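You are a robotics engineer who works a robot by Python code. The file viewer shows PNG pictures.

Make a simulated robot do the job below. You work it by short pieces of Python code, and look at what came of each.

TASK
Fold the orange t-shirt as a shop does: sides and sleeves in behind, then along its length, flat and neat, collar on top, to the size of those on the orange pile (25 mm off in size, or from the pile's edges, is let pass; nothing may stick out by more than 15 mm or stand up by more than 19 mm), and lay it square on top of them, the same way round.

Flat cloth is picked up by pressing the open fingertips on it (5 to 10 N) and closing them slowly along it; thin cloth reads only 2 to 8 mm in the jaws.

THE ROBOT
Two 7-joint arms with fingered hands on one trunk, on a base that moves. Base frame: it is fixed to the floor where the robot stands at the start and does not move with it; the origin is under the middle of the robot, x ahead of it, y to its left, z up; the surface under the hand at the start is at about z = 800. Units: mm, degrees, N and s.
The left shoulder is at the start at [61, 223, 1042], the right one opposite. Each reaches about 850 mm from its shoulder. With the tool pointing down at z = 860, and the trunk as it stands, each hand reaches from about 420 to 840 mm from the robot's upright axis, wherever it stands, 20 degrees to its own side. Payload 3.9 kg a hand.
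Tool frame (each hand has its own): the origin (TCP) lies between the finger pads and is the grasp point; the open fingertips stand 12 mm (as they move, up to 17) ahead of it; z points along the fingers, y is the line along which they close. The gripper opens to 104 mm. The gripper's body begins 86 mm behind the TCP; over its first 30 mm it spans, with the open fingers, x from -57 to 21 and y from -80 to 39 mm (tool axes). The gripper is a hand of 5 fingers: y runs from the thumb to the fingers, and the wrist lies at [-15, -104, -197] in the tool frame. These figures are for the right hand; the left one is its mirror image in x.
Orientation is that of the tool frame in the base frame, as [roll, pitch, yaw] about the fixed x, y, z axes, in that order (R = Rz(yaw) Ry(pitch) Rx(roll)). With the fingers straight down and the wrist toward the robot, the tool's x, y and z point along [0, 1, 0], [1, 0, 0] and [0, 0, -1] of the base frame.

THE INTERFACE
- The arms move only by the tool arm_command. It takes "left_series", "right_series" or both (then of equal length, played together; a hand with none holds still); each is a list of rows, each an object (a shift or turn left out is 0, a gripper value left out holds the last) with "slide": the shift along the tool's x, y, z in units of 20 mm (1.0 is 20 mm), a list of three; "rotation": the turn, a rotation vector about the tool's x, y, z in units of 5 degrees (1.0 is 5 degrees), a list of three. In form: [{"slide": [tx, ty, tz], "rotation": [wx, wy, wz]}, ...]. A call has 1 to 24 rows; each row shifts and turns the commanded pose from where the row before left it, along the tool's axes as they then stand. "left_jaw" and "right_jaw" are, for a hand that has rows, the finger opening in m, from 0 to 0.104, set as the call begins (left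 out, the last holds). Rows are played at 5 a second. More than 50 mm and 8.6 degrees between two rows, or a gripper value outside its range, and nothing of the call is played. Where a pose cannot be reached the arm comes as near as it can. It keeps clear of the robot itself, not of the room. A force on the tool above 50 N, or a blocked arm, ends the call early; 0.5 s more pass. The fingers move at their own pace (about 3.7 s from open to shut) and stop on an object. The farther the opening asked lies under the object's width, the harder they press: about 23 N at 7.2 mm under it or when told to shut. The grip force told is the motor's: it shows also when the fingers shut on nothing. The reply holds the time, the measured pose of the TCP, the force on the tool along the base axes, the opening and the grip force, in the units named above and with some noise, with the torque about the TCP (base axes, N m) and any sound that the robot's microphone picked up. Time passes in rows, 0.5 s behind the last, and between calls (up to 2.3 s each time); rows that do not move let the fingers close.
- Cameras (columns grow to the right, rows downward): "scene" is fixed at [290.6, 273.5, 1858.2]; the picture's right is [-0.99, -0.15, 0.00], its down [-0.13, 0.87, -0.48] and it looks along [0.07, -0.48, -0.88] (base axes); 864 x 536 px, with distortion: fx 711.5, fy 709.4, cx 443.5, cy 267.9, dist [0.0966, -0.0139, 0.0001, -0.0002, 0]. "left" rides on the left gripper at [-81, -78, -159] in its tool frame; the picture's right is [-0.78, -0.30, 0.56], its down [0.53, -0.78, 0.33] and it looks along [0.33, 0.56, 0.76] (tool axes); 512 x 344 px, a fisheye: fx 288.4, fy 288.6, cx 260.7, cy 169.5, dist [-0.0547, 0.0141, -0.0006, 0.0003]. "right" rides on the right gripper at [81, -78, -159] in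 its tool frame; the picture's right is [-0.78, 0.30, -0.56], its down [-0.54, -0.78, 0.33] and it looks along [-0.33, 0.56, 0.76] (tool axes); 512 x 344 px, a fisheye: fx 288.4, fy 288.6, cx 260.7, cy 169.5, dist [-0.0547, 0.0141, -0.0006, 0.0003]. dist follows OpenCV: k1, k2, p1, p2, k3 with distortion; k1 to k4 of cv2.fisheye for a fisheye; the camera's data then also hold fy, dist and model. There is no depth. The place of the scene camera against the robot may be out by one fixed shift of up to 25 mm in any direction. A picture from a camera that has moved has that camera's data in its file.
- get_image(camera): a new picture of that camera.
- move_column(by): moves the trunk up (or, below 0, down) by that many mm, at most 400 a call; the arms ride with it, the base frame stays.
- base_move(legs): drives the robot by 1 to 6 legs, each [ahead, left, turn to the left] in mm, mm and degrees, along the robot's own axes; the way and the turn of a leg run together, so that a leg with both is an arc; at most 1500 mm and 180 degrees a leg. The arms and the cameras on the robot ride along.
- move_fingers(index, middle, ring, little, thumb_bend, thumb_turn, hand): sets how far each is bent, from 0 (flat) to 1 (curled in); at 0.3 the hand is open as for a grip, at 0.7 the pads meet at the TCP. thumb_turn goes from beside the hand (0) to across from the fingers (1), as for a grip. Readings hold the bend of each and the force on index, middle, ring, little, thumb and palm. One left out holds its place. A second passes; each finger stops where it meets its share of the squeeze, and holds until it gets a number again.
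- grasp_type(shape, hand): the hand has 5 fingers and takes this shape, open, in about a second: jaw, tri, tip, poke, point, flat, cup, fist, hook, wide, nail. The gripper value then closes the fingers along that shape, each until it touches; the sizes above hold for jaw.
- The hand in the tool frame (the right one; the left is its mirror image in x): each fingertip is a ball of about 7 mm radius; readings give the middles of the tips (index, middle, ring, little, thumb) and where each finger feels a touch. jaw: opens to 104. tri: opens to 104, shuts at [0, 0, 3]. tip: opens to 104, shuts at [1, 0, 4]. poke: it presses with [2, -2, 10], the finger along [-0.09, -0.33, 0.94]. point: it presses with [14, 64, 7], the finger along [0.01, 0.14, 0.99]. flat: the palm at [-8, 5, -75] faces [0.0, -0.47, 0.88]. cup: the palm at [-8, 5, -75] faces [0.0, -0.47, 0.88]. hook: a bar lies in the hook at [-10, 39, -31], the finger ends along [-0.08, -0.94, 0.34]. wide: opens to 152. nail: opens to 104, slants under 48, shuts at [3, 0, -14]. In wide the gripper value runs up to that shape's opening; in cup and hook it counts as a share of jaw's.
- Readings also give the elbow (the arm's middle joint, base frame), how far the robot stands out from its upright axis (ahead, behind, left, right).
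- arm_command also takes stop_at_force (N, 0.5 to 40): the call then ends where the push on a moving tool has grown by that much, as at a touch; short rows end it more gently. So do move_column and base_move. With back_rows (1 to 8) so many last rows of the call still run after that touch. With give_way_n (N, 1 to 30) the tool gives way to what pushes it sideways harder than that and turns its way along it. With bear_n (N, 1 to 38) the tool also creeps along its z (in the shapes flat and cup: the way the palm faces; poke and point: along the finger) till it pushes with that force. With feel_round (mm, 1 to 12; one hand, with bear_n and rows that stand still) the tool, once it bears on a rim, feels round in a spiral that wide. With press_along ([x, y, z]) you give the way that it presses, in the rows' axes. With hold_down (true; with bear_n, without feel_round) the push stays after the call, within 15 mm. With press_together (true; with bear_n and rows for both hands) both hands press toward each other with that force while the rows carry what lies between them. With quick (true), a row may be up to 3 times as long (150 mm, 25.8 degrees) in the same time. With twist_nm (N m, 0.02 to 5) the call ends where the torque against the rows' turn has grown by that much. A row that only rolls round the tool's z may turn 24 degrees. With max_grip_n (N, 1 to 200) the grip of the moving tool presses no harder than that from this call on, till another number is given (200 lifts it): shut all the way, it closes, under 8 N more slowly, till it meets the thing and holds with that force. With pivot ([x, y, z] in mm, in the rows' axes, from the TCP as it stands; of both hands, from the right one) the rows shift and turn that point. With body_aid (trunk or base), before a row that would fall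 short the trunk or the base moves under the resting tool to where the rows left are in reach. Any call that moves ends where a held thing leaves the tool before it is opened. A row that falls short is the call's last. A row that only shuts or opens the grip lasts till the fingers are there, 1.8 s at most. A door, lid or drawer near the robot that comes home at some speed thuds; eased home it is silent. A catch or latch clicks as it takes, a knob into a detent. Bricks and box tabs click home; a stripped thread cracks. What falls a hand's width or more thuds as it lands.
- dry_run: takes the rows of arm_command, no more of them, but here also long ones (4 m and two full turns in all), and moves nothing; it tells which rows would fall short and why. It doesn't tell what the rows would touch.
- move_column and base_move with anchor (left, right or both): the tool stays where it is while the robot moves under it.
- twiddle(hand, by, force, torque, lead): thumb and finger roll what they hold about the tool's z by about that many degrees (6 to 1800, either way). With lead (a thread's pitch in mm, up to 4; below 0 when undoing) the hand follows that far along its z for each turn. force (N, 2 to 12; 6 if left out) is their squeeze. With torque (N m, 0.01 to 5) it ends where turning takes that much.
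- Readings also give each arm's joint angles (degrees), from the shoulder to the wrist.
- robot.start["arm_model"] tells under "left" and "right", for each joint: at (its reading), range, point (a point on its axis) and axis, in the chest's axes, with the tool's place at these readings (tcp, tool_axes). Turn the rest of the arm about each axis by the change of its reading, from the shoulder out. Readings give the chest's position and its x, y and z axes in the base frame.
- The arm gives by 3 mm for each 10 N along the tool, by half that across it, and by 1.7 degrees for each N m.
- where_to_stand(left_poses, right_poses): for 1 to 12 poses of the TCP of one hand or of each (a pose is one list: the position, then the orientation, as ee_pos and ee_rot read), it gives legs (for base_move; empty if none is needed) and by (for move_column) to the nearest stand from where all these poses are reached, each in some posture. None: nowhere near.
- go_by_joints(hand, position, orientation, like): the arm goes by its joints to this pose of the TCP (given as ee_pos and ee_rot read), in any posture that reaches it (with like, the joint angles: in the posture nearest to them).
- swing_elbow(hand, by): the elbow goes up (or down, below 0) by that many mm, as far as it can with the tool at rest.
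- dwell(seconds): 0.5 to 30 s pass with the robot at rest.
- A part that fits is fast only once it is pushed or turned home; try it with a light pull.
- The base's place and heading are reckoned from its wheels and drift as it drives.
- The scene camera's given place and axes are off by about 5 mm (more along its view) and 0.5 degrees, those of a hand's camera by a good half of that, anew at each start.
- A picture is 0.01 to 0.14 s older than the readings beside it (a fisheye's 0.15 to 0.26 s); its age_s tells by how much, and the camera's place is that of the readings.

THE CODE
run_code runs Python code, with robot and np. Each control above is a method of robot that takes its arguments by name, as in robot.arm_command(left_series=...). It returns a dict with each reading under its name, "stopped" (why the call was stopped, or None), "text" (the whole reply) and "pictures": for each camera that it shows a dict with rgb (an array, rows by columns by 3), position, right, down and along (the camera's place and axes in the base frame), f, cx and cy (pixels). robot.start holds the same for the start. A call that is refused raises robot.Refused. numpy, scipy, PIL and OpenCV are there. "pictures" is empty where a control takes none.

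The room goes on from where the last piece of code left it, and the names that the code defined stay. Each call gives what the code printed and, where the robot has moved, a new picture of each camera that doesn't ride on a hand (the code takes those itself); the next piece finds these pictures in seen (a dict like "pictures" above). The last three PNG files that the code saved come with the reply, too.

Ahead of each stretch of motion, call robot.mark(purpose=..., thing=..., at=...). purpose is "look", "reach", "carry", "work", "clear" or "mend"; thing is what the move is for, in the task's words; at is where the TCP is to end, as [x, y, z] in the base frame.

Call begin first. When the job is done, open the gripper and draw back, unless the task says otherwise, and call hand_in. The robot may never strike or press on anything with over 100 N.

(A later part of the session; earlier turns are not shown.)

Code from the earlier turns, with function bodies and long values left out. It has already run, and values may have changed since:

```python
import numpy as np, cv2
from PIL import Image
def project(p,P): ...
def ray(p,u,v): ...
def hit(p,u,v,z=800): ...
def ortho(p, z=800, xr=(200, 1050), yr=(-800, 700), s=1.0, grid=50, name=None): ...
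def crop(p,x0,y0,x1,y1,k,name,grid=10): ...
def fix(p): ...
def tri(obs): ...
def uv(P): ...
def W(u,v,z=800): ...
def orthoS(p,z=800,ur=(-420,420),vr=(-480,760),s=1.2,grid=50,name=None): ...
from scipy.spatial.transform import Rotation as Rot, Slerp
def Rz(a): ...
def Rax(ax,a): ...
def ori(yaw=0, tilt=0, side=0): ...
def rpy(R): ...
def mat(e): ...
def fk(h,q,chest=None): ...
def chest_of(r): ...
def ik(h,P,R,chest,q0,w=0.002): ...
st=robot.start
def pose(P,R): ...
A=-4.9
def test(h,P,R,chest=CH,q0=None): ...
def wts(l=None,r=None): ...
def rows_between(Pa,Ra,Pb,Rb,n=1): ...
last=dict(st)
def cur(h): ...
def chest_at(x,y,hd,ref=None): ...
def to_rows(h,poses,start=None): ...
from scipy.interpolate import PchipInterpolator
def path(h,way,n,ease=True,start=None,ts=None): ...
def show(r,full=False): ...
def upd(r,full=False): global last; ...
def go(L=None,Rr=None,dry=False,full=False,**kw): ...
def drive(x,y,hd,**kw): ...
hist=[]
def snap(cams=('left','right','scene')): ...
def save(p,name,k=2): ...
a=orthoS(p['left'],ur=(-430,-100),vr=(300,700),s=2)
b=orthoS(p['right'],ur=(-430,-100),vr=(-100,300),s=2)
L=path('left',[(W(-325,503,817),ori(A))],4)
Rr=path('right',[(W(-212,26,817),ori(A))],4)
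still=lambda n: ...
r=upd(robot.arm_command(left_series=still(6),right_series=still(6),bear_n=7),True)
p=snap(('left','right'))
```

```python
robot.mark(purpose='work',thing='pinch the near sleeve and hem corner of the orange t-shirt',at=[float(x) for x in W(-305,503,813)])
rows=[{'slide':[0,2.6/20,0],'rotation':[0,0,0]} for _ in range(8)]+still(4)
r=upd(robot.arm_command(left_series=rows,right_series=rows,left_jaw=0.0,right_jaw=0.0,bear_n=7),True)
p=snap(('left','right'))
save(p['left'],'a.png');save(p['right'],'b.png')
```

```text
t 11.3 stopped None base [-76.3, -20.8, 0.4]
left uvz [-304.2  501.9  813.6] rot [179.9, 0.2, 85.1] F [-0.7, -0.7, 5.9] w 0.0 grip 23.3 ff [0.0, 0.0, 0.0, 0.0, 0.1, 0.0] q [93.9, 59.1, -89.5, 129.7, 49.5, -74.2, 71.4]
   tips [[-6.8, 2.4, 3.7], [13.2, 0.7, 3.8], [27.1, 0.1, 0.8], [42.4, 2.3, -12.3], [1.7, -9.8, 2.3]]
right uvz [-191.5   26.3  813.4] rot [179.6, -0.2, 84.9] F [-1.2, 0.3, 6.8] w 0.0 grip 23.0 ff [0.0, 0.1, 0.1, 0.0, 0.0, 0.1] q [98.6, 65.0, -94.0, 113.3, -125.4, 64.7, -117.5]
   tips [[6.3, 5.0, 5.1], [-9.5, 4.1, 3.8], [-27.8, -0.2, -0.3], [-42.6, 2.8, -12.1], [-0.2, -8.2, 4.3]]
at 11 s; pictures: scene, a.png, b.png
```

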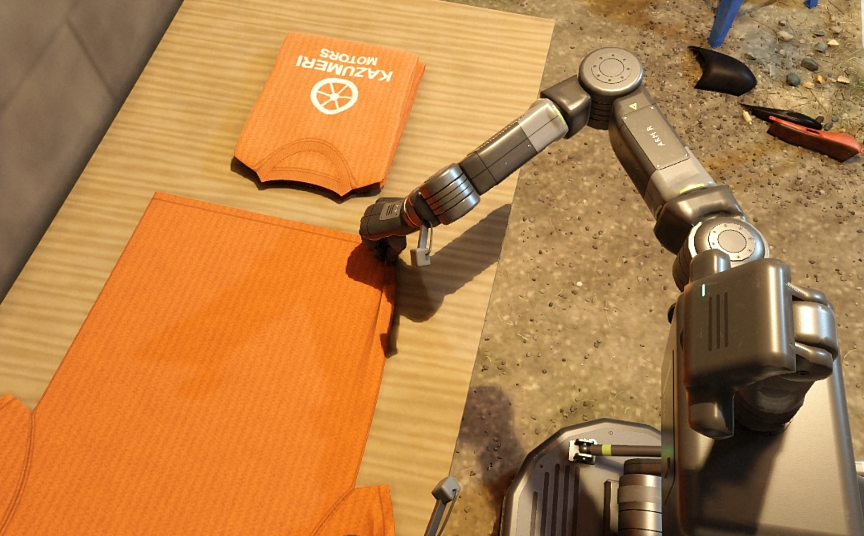

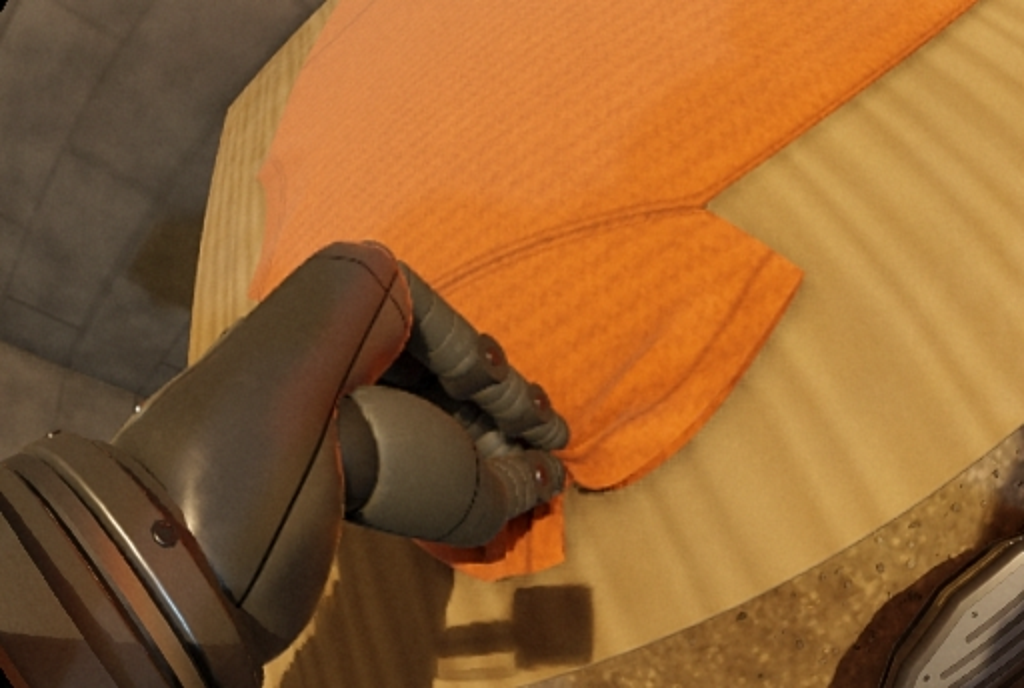

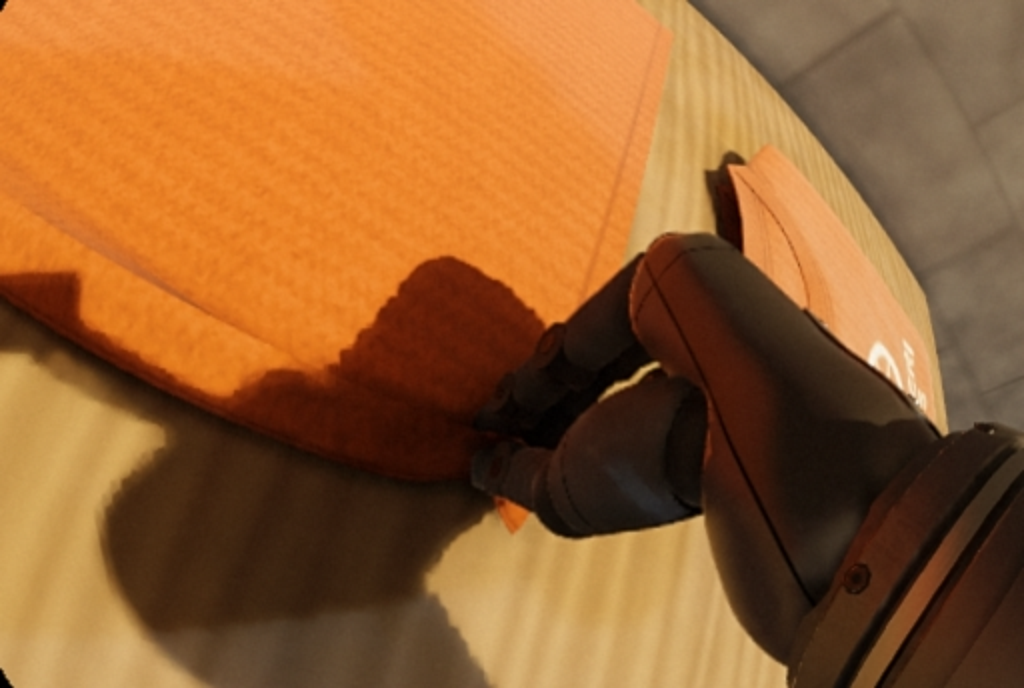

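```python
robot.mark(purpose='work',thing='fold the near side and sleeve of the orange t-shirt in',at=[float(x) for x in W(-235,503,920)])
L=path('left',[(W(-290,503,850),ori(A)),(W(-235,503,920),ori(A))],8);Rr=path('right',[(W(-186,26,830),ori(A)),(W(-172,24,852),ori(A))],8)
r=go(L,Rr,full=True)
p=snap()
save(p['left'],'a.png');save(p['right'],'b.png')
```

```text
t 13.5 stopped None base [-76.2, -20.8, 0.4]
left uvz [-234.9  503.2  917.6] rot [-179.9, 0.0, 85.1] F [-0.3, 0.1, 0.0] w 0.0 grip 23.1 ff [0.0, 0.0, 0.1, 0.0, 0.0, 0.0] q [105.4, 51.5, -82.3, 113.8, 66.3, -79.4, 58.6]
   tips [[-6.8, 2.4, 3.7], [6.8, 1.8, 4.5], [27.1, 0.1, 0.8], [42.4, 2.3, -12.3], [0.1, -10.2, 3.2]]
right uvz [-171.8   24.1  847.8] rot [-179.7, 0.4, 85.4] F [0.2, 0.3, -0.3] w 0.0 grip 22.7 ff [0.0, 0.0, 0.1, 0.0, 0.1, 0.1] q [102.2, 62.8, -91.6, 108.9, -119.3, 67.9, -123.4]
   tips [[6.3, 5.0, 5.1], [-9.5, 4.1, 3.8], [-27.8, -0.2, -0.3], [-42.6, 2.8, -12.1], [-0.2, -8.2, 4.3]]
at 14 s; pictures: scene, a.png, b.png
```

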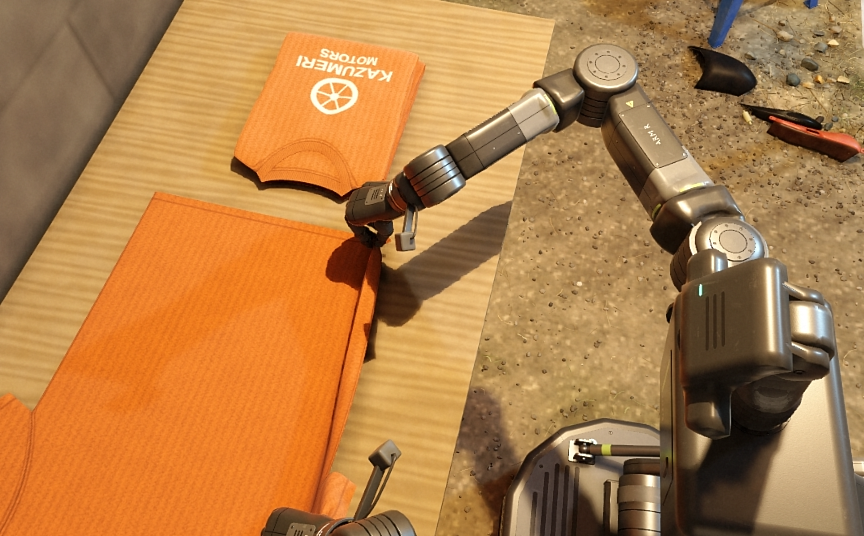

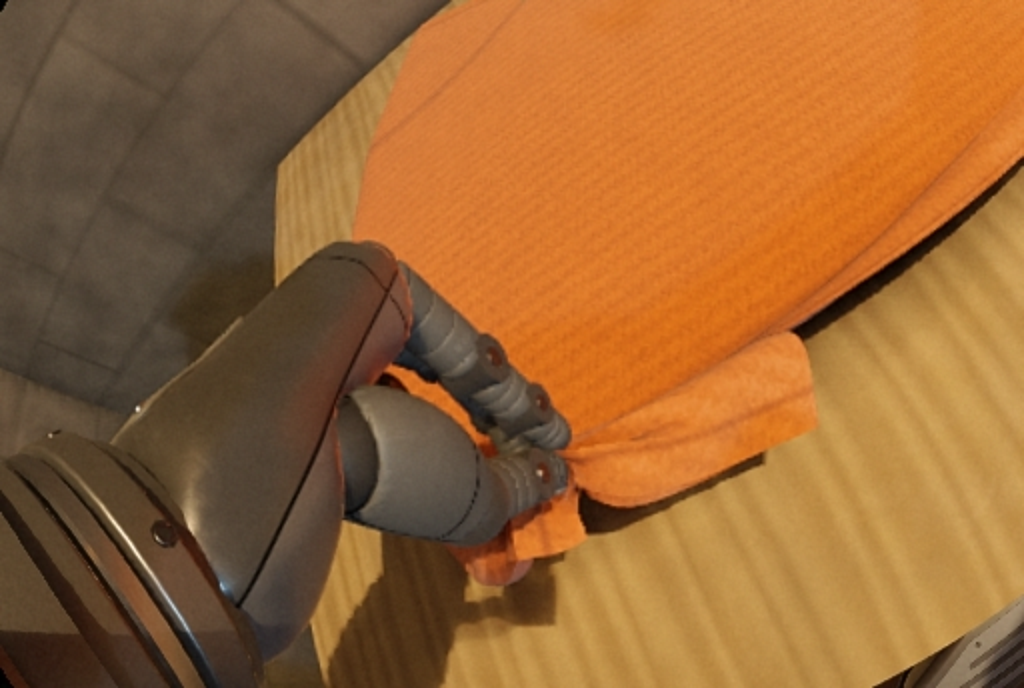

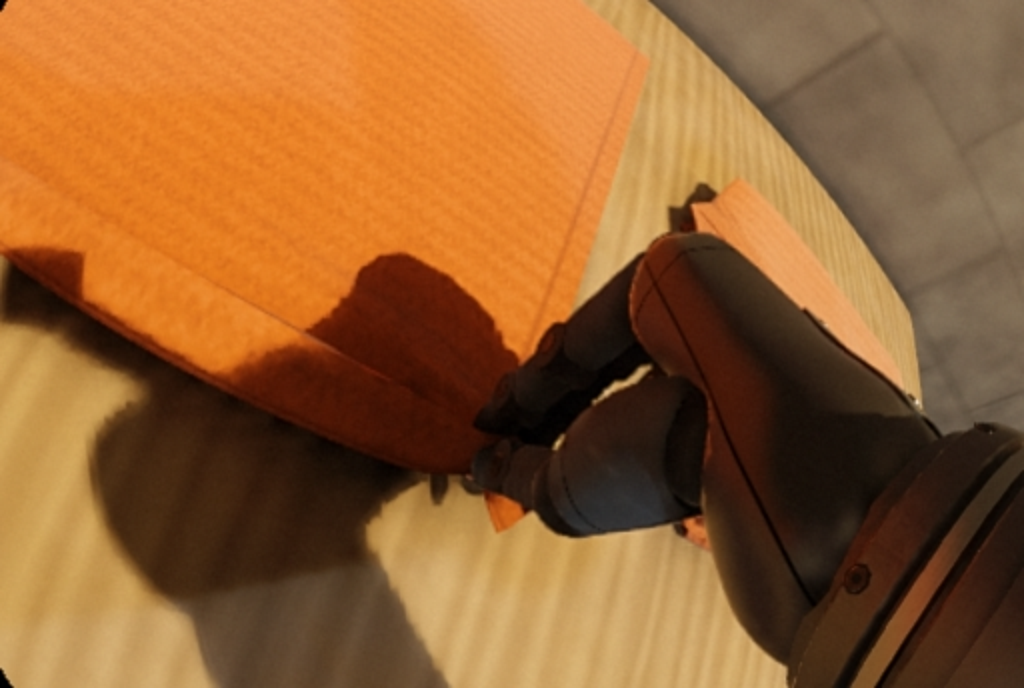

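```python
robot.mark(purpose='work',thing='fold the near side and sleeve of the orange t-shirt in',at=[float(x) for x in W(-120,505,965)])
L=path('left',[(W(-180,504,955),ori(A,-5)),(W(-120,505,965),ori(A,-12))],7);Rr=path('right',[(W(-150,22,860),ori(A,-5)),(W(-128,21,860),ori(A,-12))],7)
r=go(L,Rr)
r=drive(60,-20,0,anchor='both')
p=snap()
save(p['left'],'a.png');save(p['right'],'b.png')
```

```text
t 15.9 stopped None base [-76.2, -20.8, 0.4]
left uvz [-120.1  504.2  965. ] rot [-168.1, -0.2, 85.0] F [-0.1, -0.4, -0.3] w 0.0 grip 23.0 ff [0.0, 0.1, 0.0, 0.0, 0.1, 0.0] q [110.4, 29.4, -81.3, 67.8, 79.0, -85.0, 33.1]
right uvz [-128.    20.6  860.4] rot [-168.1, -0.2, 85.1] F [-0.3, 0.3, 0.1] w 0.0 grip 23.0 ff [0.1, 0.0, 0.1, 0.0, 0.0, 0.0] q [104.3, 52.2, -89.8, 87.0, -104.1, 74.1, -138.3]
t 19.3 stopped None base [55.6, -21.4, -0.8]
left uvz [-125.1  503.   965.7] rot [-167.9, -0.1, 85.0] F [-0.2, -0.3, -0.1] w 0.0 grip 23.0 ff [0.0, 0.0, 0.1, 0.1, 0.0, 0.0] q [111.4, 46.3, -78.7, 105.1, 82.1, -92.1, 53.6]
right uvz [-133.6   19.7  860.6] rot [-167.9, -0.1, 85.0] F [0.0, 0.3, 0.2] w 0.0 grip 23.3 ff [0.1, 0.0, 0.0, 0.1, 0.1, 0.0] q [106.0, 70.0, -89.9, 118.8, -105.8, 78.9, -125.2]
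at 19 s; pictures: scene, a.png, b.png
```

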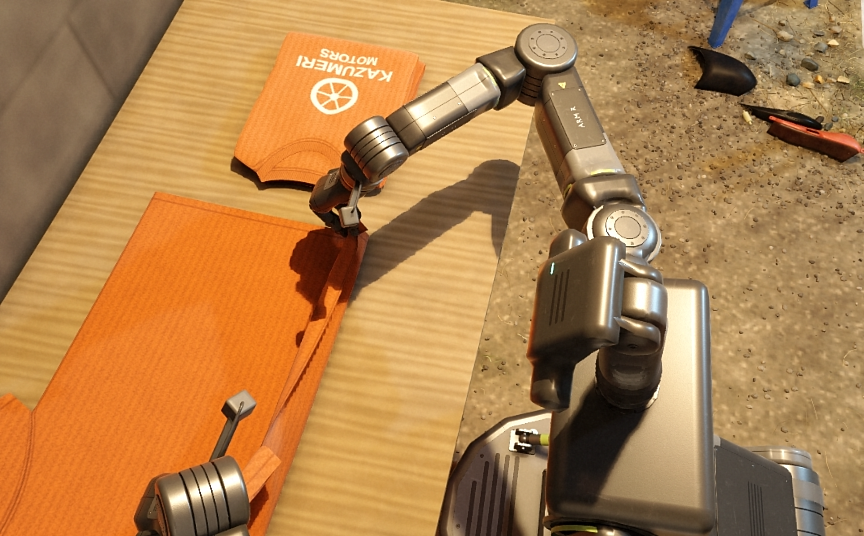

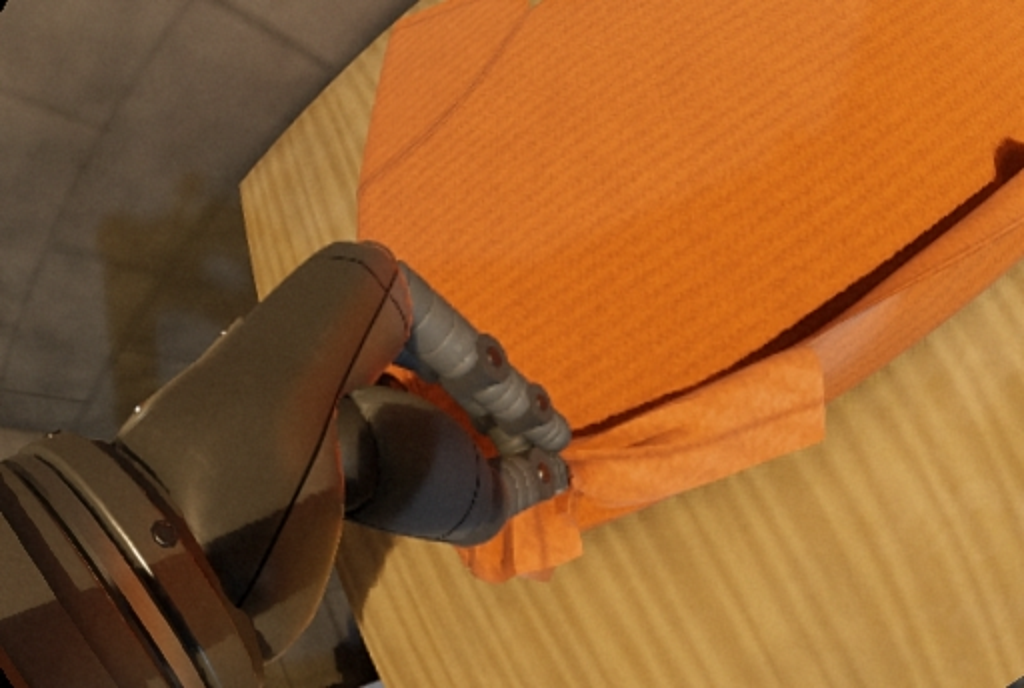

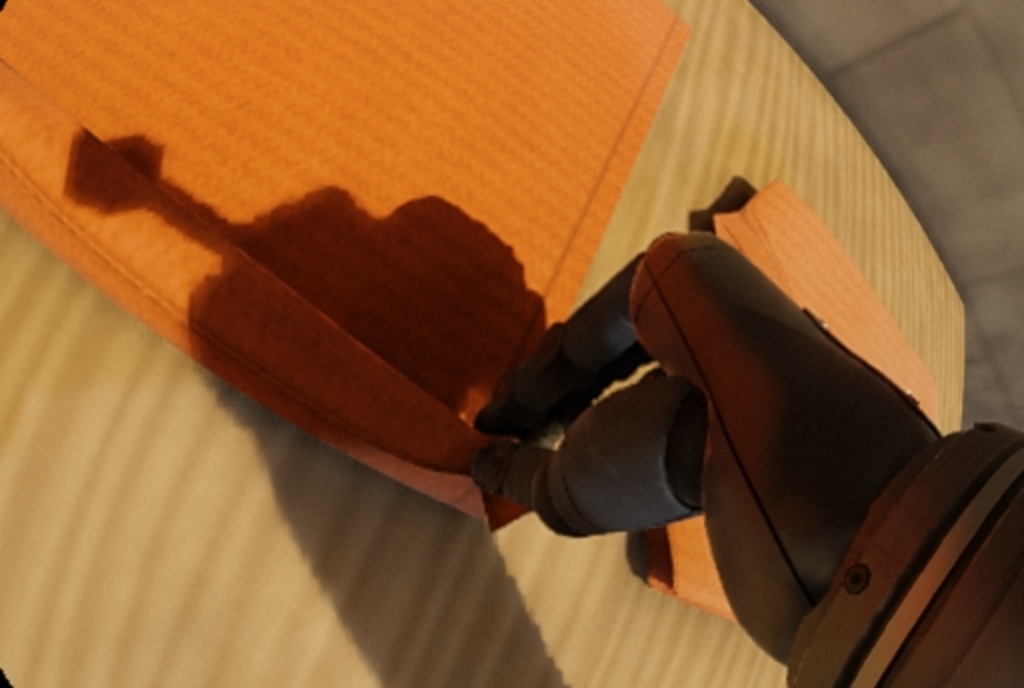

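```python
robot.mark(purpose='work',thing='fold the near side and sleeve of the orange t-shirt in',at=[float(x) for x in W(15,503,832)])
L=path('left',[(W(-45,503,925),ori(A,-18)),(W(0,503,865),ori(A,-24)),(W(15,503,832),ori(A,-27))],12)
Rr=path('right',[(W(-112,21,850),ori(A,-22)),(W(-95,22,828),ori(A,-35))],12)
t=robot.dry_run(left_series=to_rows('left',L),right_series=to_rows('right',Rr))['text'];print(t)
if t.startswith('every row'):
    r=go(L,Rr)
    p=snap()
    save(p['left'],'a.png');save(p['right'],'b.png')
    a=orthoS(p['left'],ur=(-260,260),vr=(200,760),s=1.5);b=orthoS(p['scene'],ur=(-260,260),vr=(-60,560),s=1.5)
    Image.fromarray(np.hstack([a,b])).save('c.png')
```

```text
every row is in reach
left fingertips at the last pose, as now bent (base frame): [[708.0, 135.0, 827.0], [710.0, 149.0, 827.0], [711.0, 168.0, 831.0], [720.0, 183.0, 842.0], [699.0, 142.0, 834.0]]
right fingertips at the last pose, as now bent (base frame): [[560.0, -322.0, 821.0], [559.0, -338.0, 822.0], [556.0, -356.0, 828.0], [563.0, -371.0, 836.0], [550.0, -328.0, 829.0]]
t 22.5 stopped None base [55.5, -21.4, -0.8]
left uvz [ 15.3 502.7 831.9] rot [-153.2, -0.2, 85.2] F [-0.1, 0.0, 0.0] w 0.0 grip 23.2 ff [0.0, 0.0, 0.2, 0.0, 0.1, 0.1] q [99.7, 20.6, -84.5, 50.7, 81.6, -84.4, 25.7]
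right uvz [-95.   21.6 827.9] rot [-144.9, -0.2, 85.0] F [-0.1, 0.2, -0.2] w 0.0 grip 22.7 ff [0.0, 0.1, 0.0, 0.0, 0.0, 0.1] q [102.5, 53.7, -91.3, 88.9, -90.0, 88.8, -140.3]
at 23 s; pictures: scene, a.png, b.png, c.png
```

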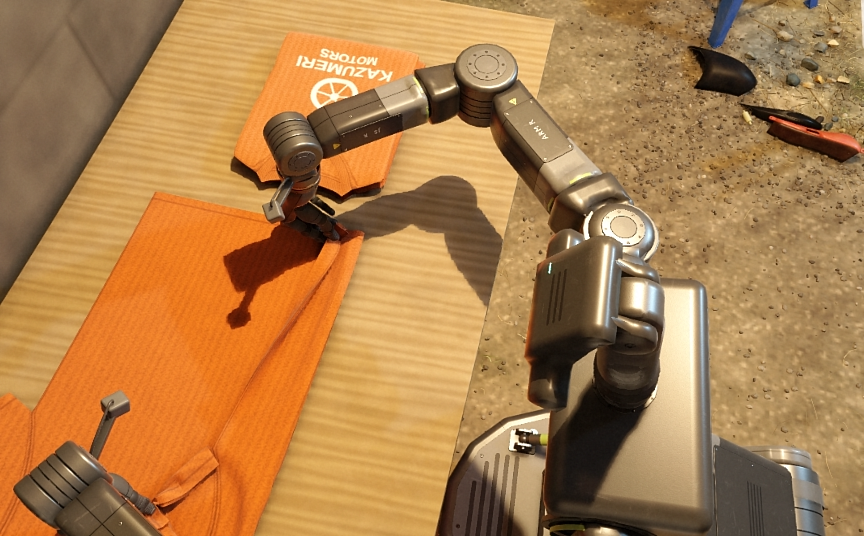

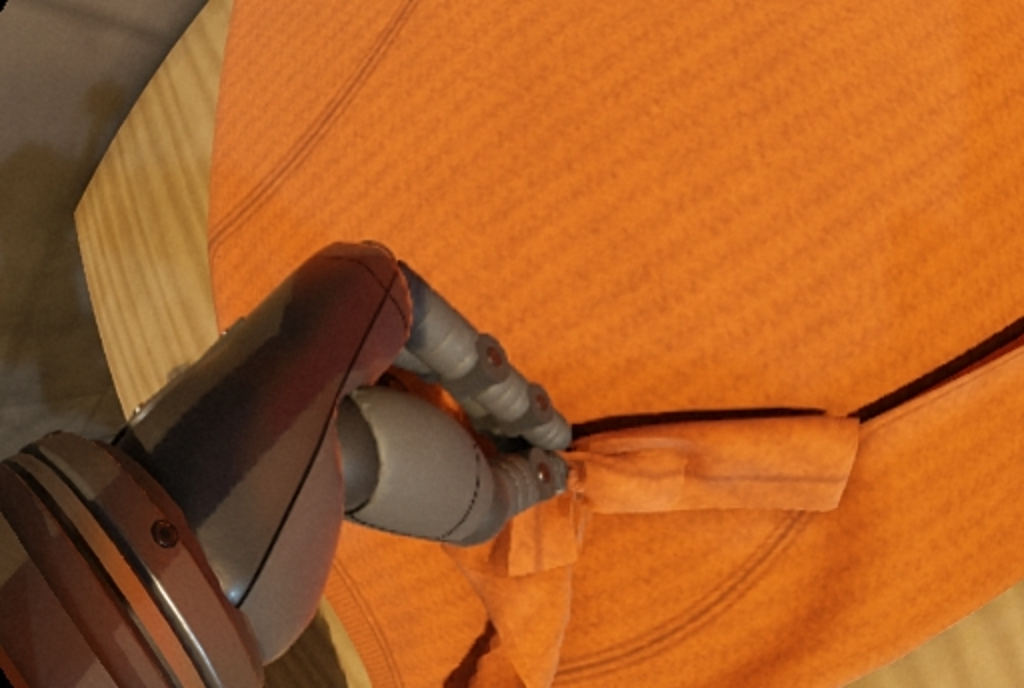

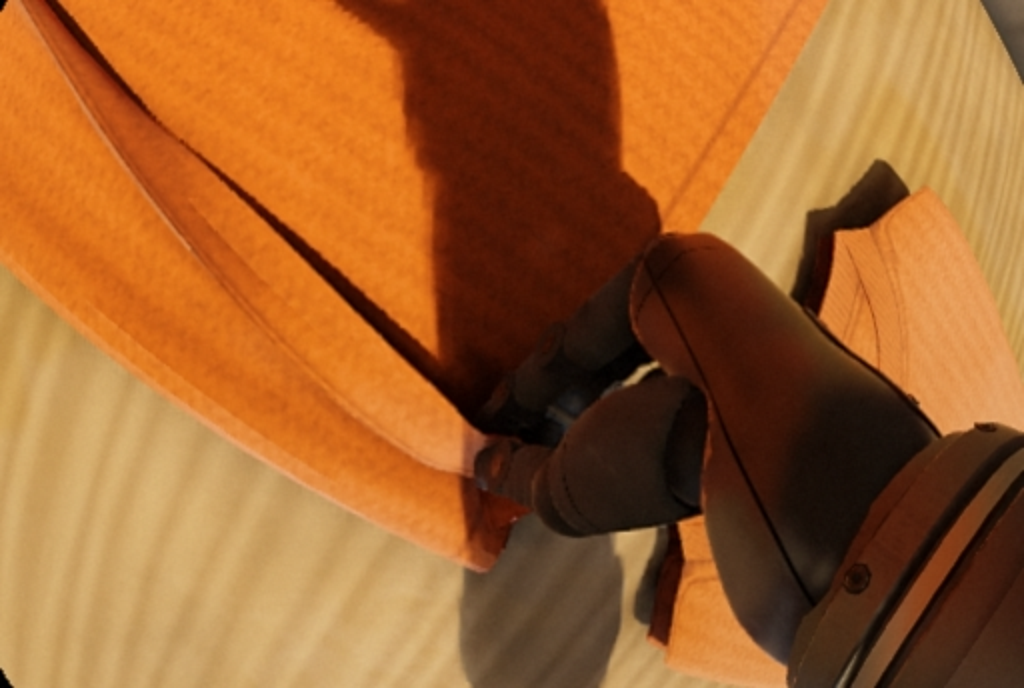

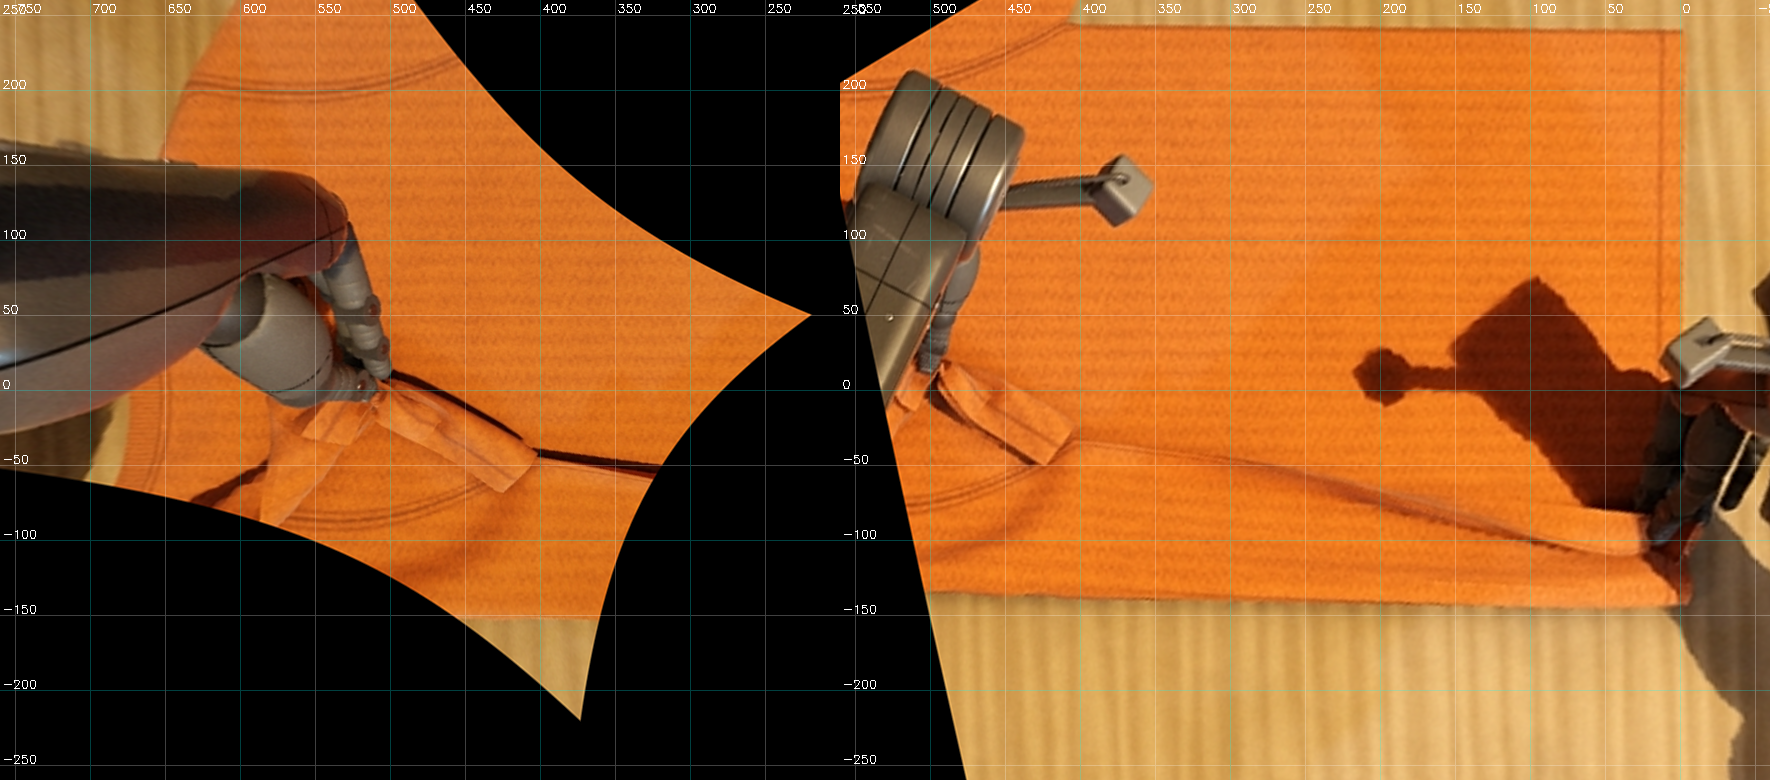

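```python
robot.mark(purpose='clear',thing='near side of the orange t-shirt',at=[float(x) for x in W(50,503,880)])
L=path('left',[(W(30,503,832),ori(A,-15)),(W(48,503,845),ori(A,-5)),(W(55,503,885),ori(A,0))],12,ts=[0,.45,.75,1],ease=False)
Rr=path('right',[(W(-80,22,829),ori(A,-20)),(W(-62,22,842),ori(A,-8)),(W(-50,22,885),ori(A,0))],12,ts=[0,.45,.75,1],ease=False)
r=go(L,Rr,left_jaw=0.044,right_jaw=0.044)
p=snap()
save(p['left'],'a.png');save(p['right'],'b.png')
a=orthoS(p['left'],ur=(-260,260),vr=(200,760),s=1.5);b=orthoS(p['scene'],ur=(-260,260),vr=(-60,560),s=1.5)
Image.fromarray(np.hstack([a,b])).save('c.png')
```

```text
t 26.4 stopped None base [55.5, -21.4, -0.8]
left uvz [ 54.5 503.7 884.6] rot [-179.6, 0.2, 85.0] F [-0.2, 0.3, -0.1] w 42.6 grip 0.1 ff [0.1, 0.0, 0.0, 0.0, 0.0, 0.0] q [101.4, 31.7, -83.8, 73.4, 66.1, -67.6, 40.6]
right uvz [-50.2  22.1 884.9] rot [-179.8, 0.2, 85.0] F [0.4, 0.1, -0.2] w 42.9 grip 0.1 ff [0.1, 0.0, 0.0, 0.1, 0.0, 0.0] q [106.2, 64.6, -89.5, 110.0, -114.8, 71.5, -126.3]
at 26 s; pictures: scene, a.png, b.png, c.png
```

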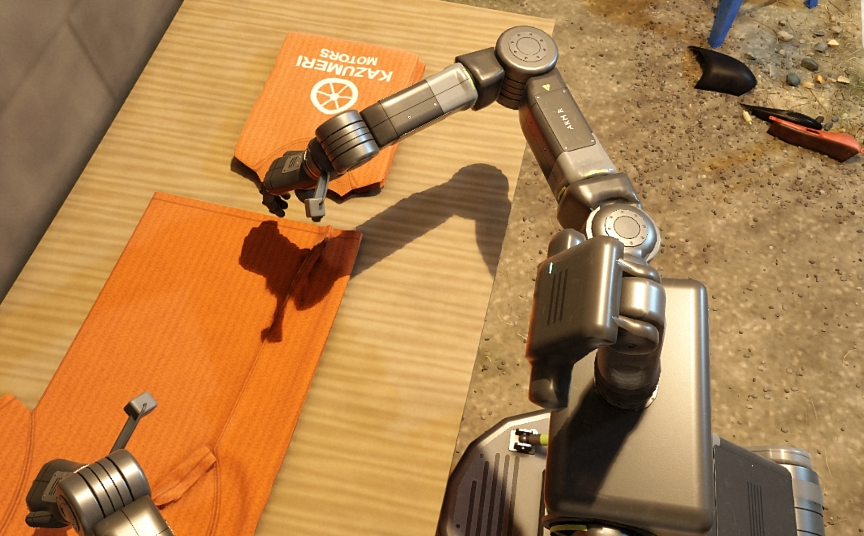

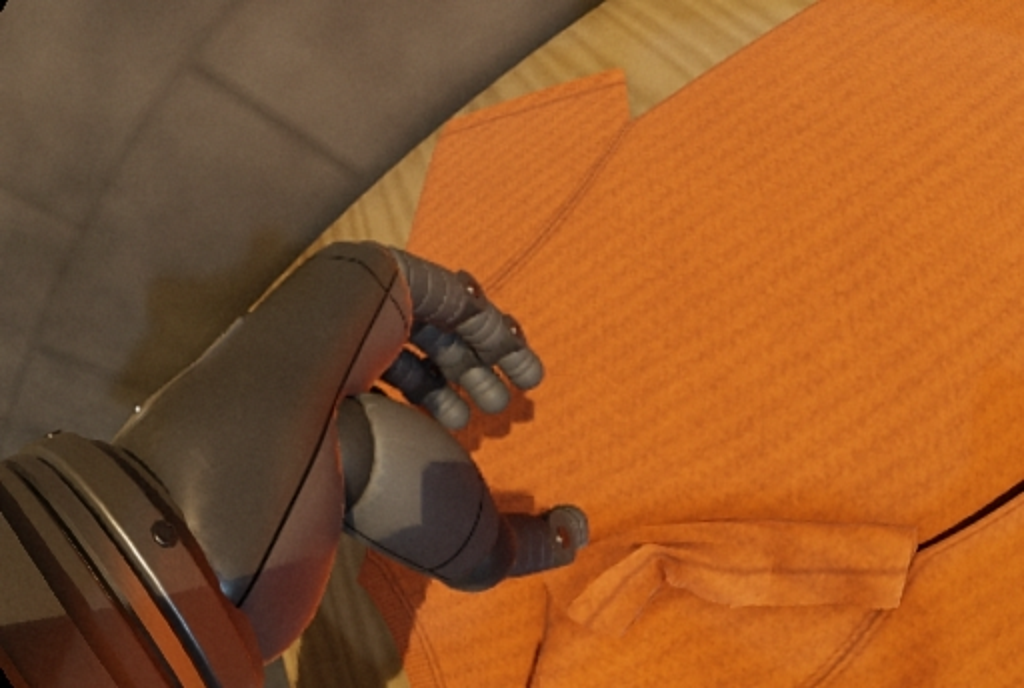

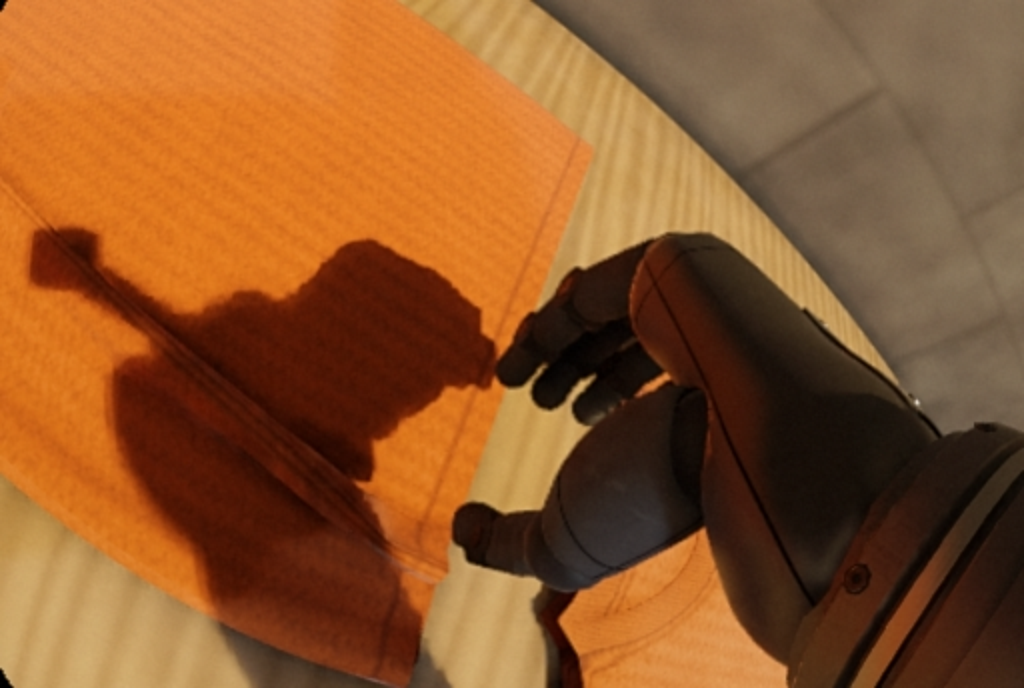

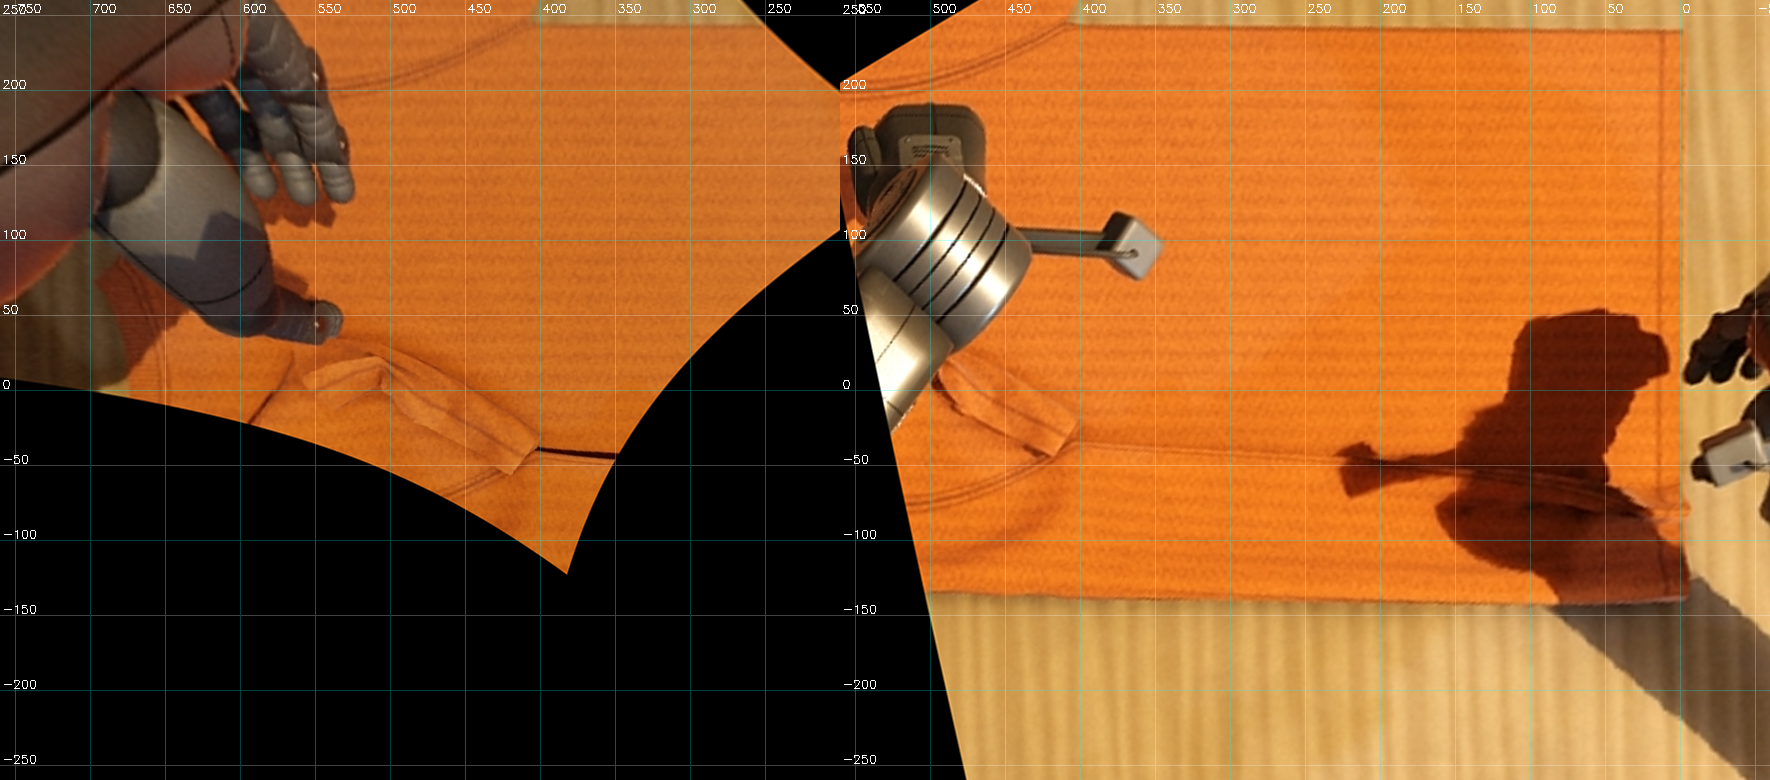

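```python
def crop2(p,x0,y0,x1,y1,k,gam=1.0):
    a=p['rgb'][y0:y1,x0:x1].astype(float)/255
    a=(a**gam*255).astype(np.uint8)
    return np.array(Image.fromarray(a).resize(((x1-x0)*k,(y1-y0)*k),Image.BICUBIC))
Image.fromarray(crop2(p['left'],180,220,512,344,5)).save('a.png')
Image.fromarray(crop2(p['right'],60,150,300,344,5,0.6)).save('b.png')
Image.fromarray(np.hstack([crop2(p['scene'],240,200,380,360,6,0.6),crop2(p['scene'],130,376,270,536,6)])).save('c.png')
```

```text
at 26 s; pictures: a.png, b.png, c.png
```

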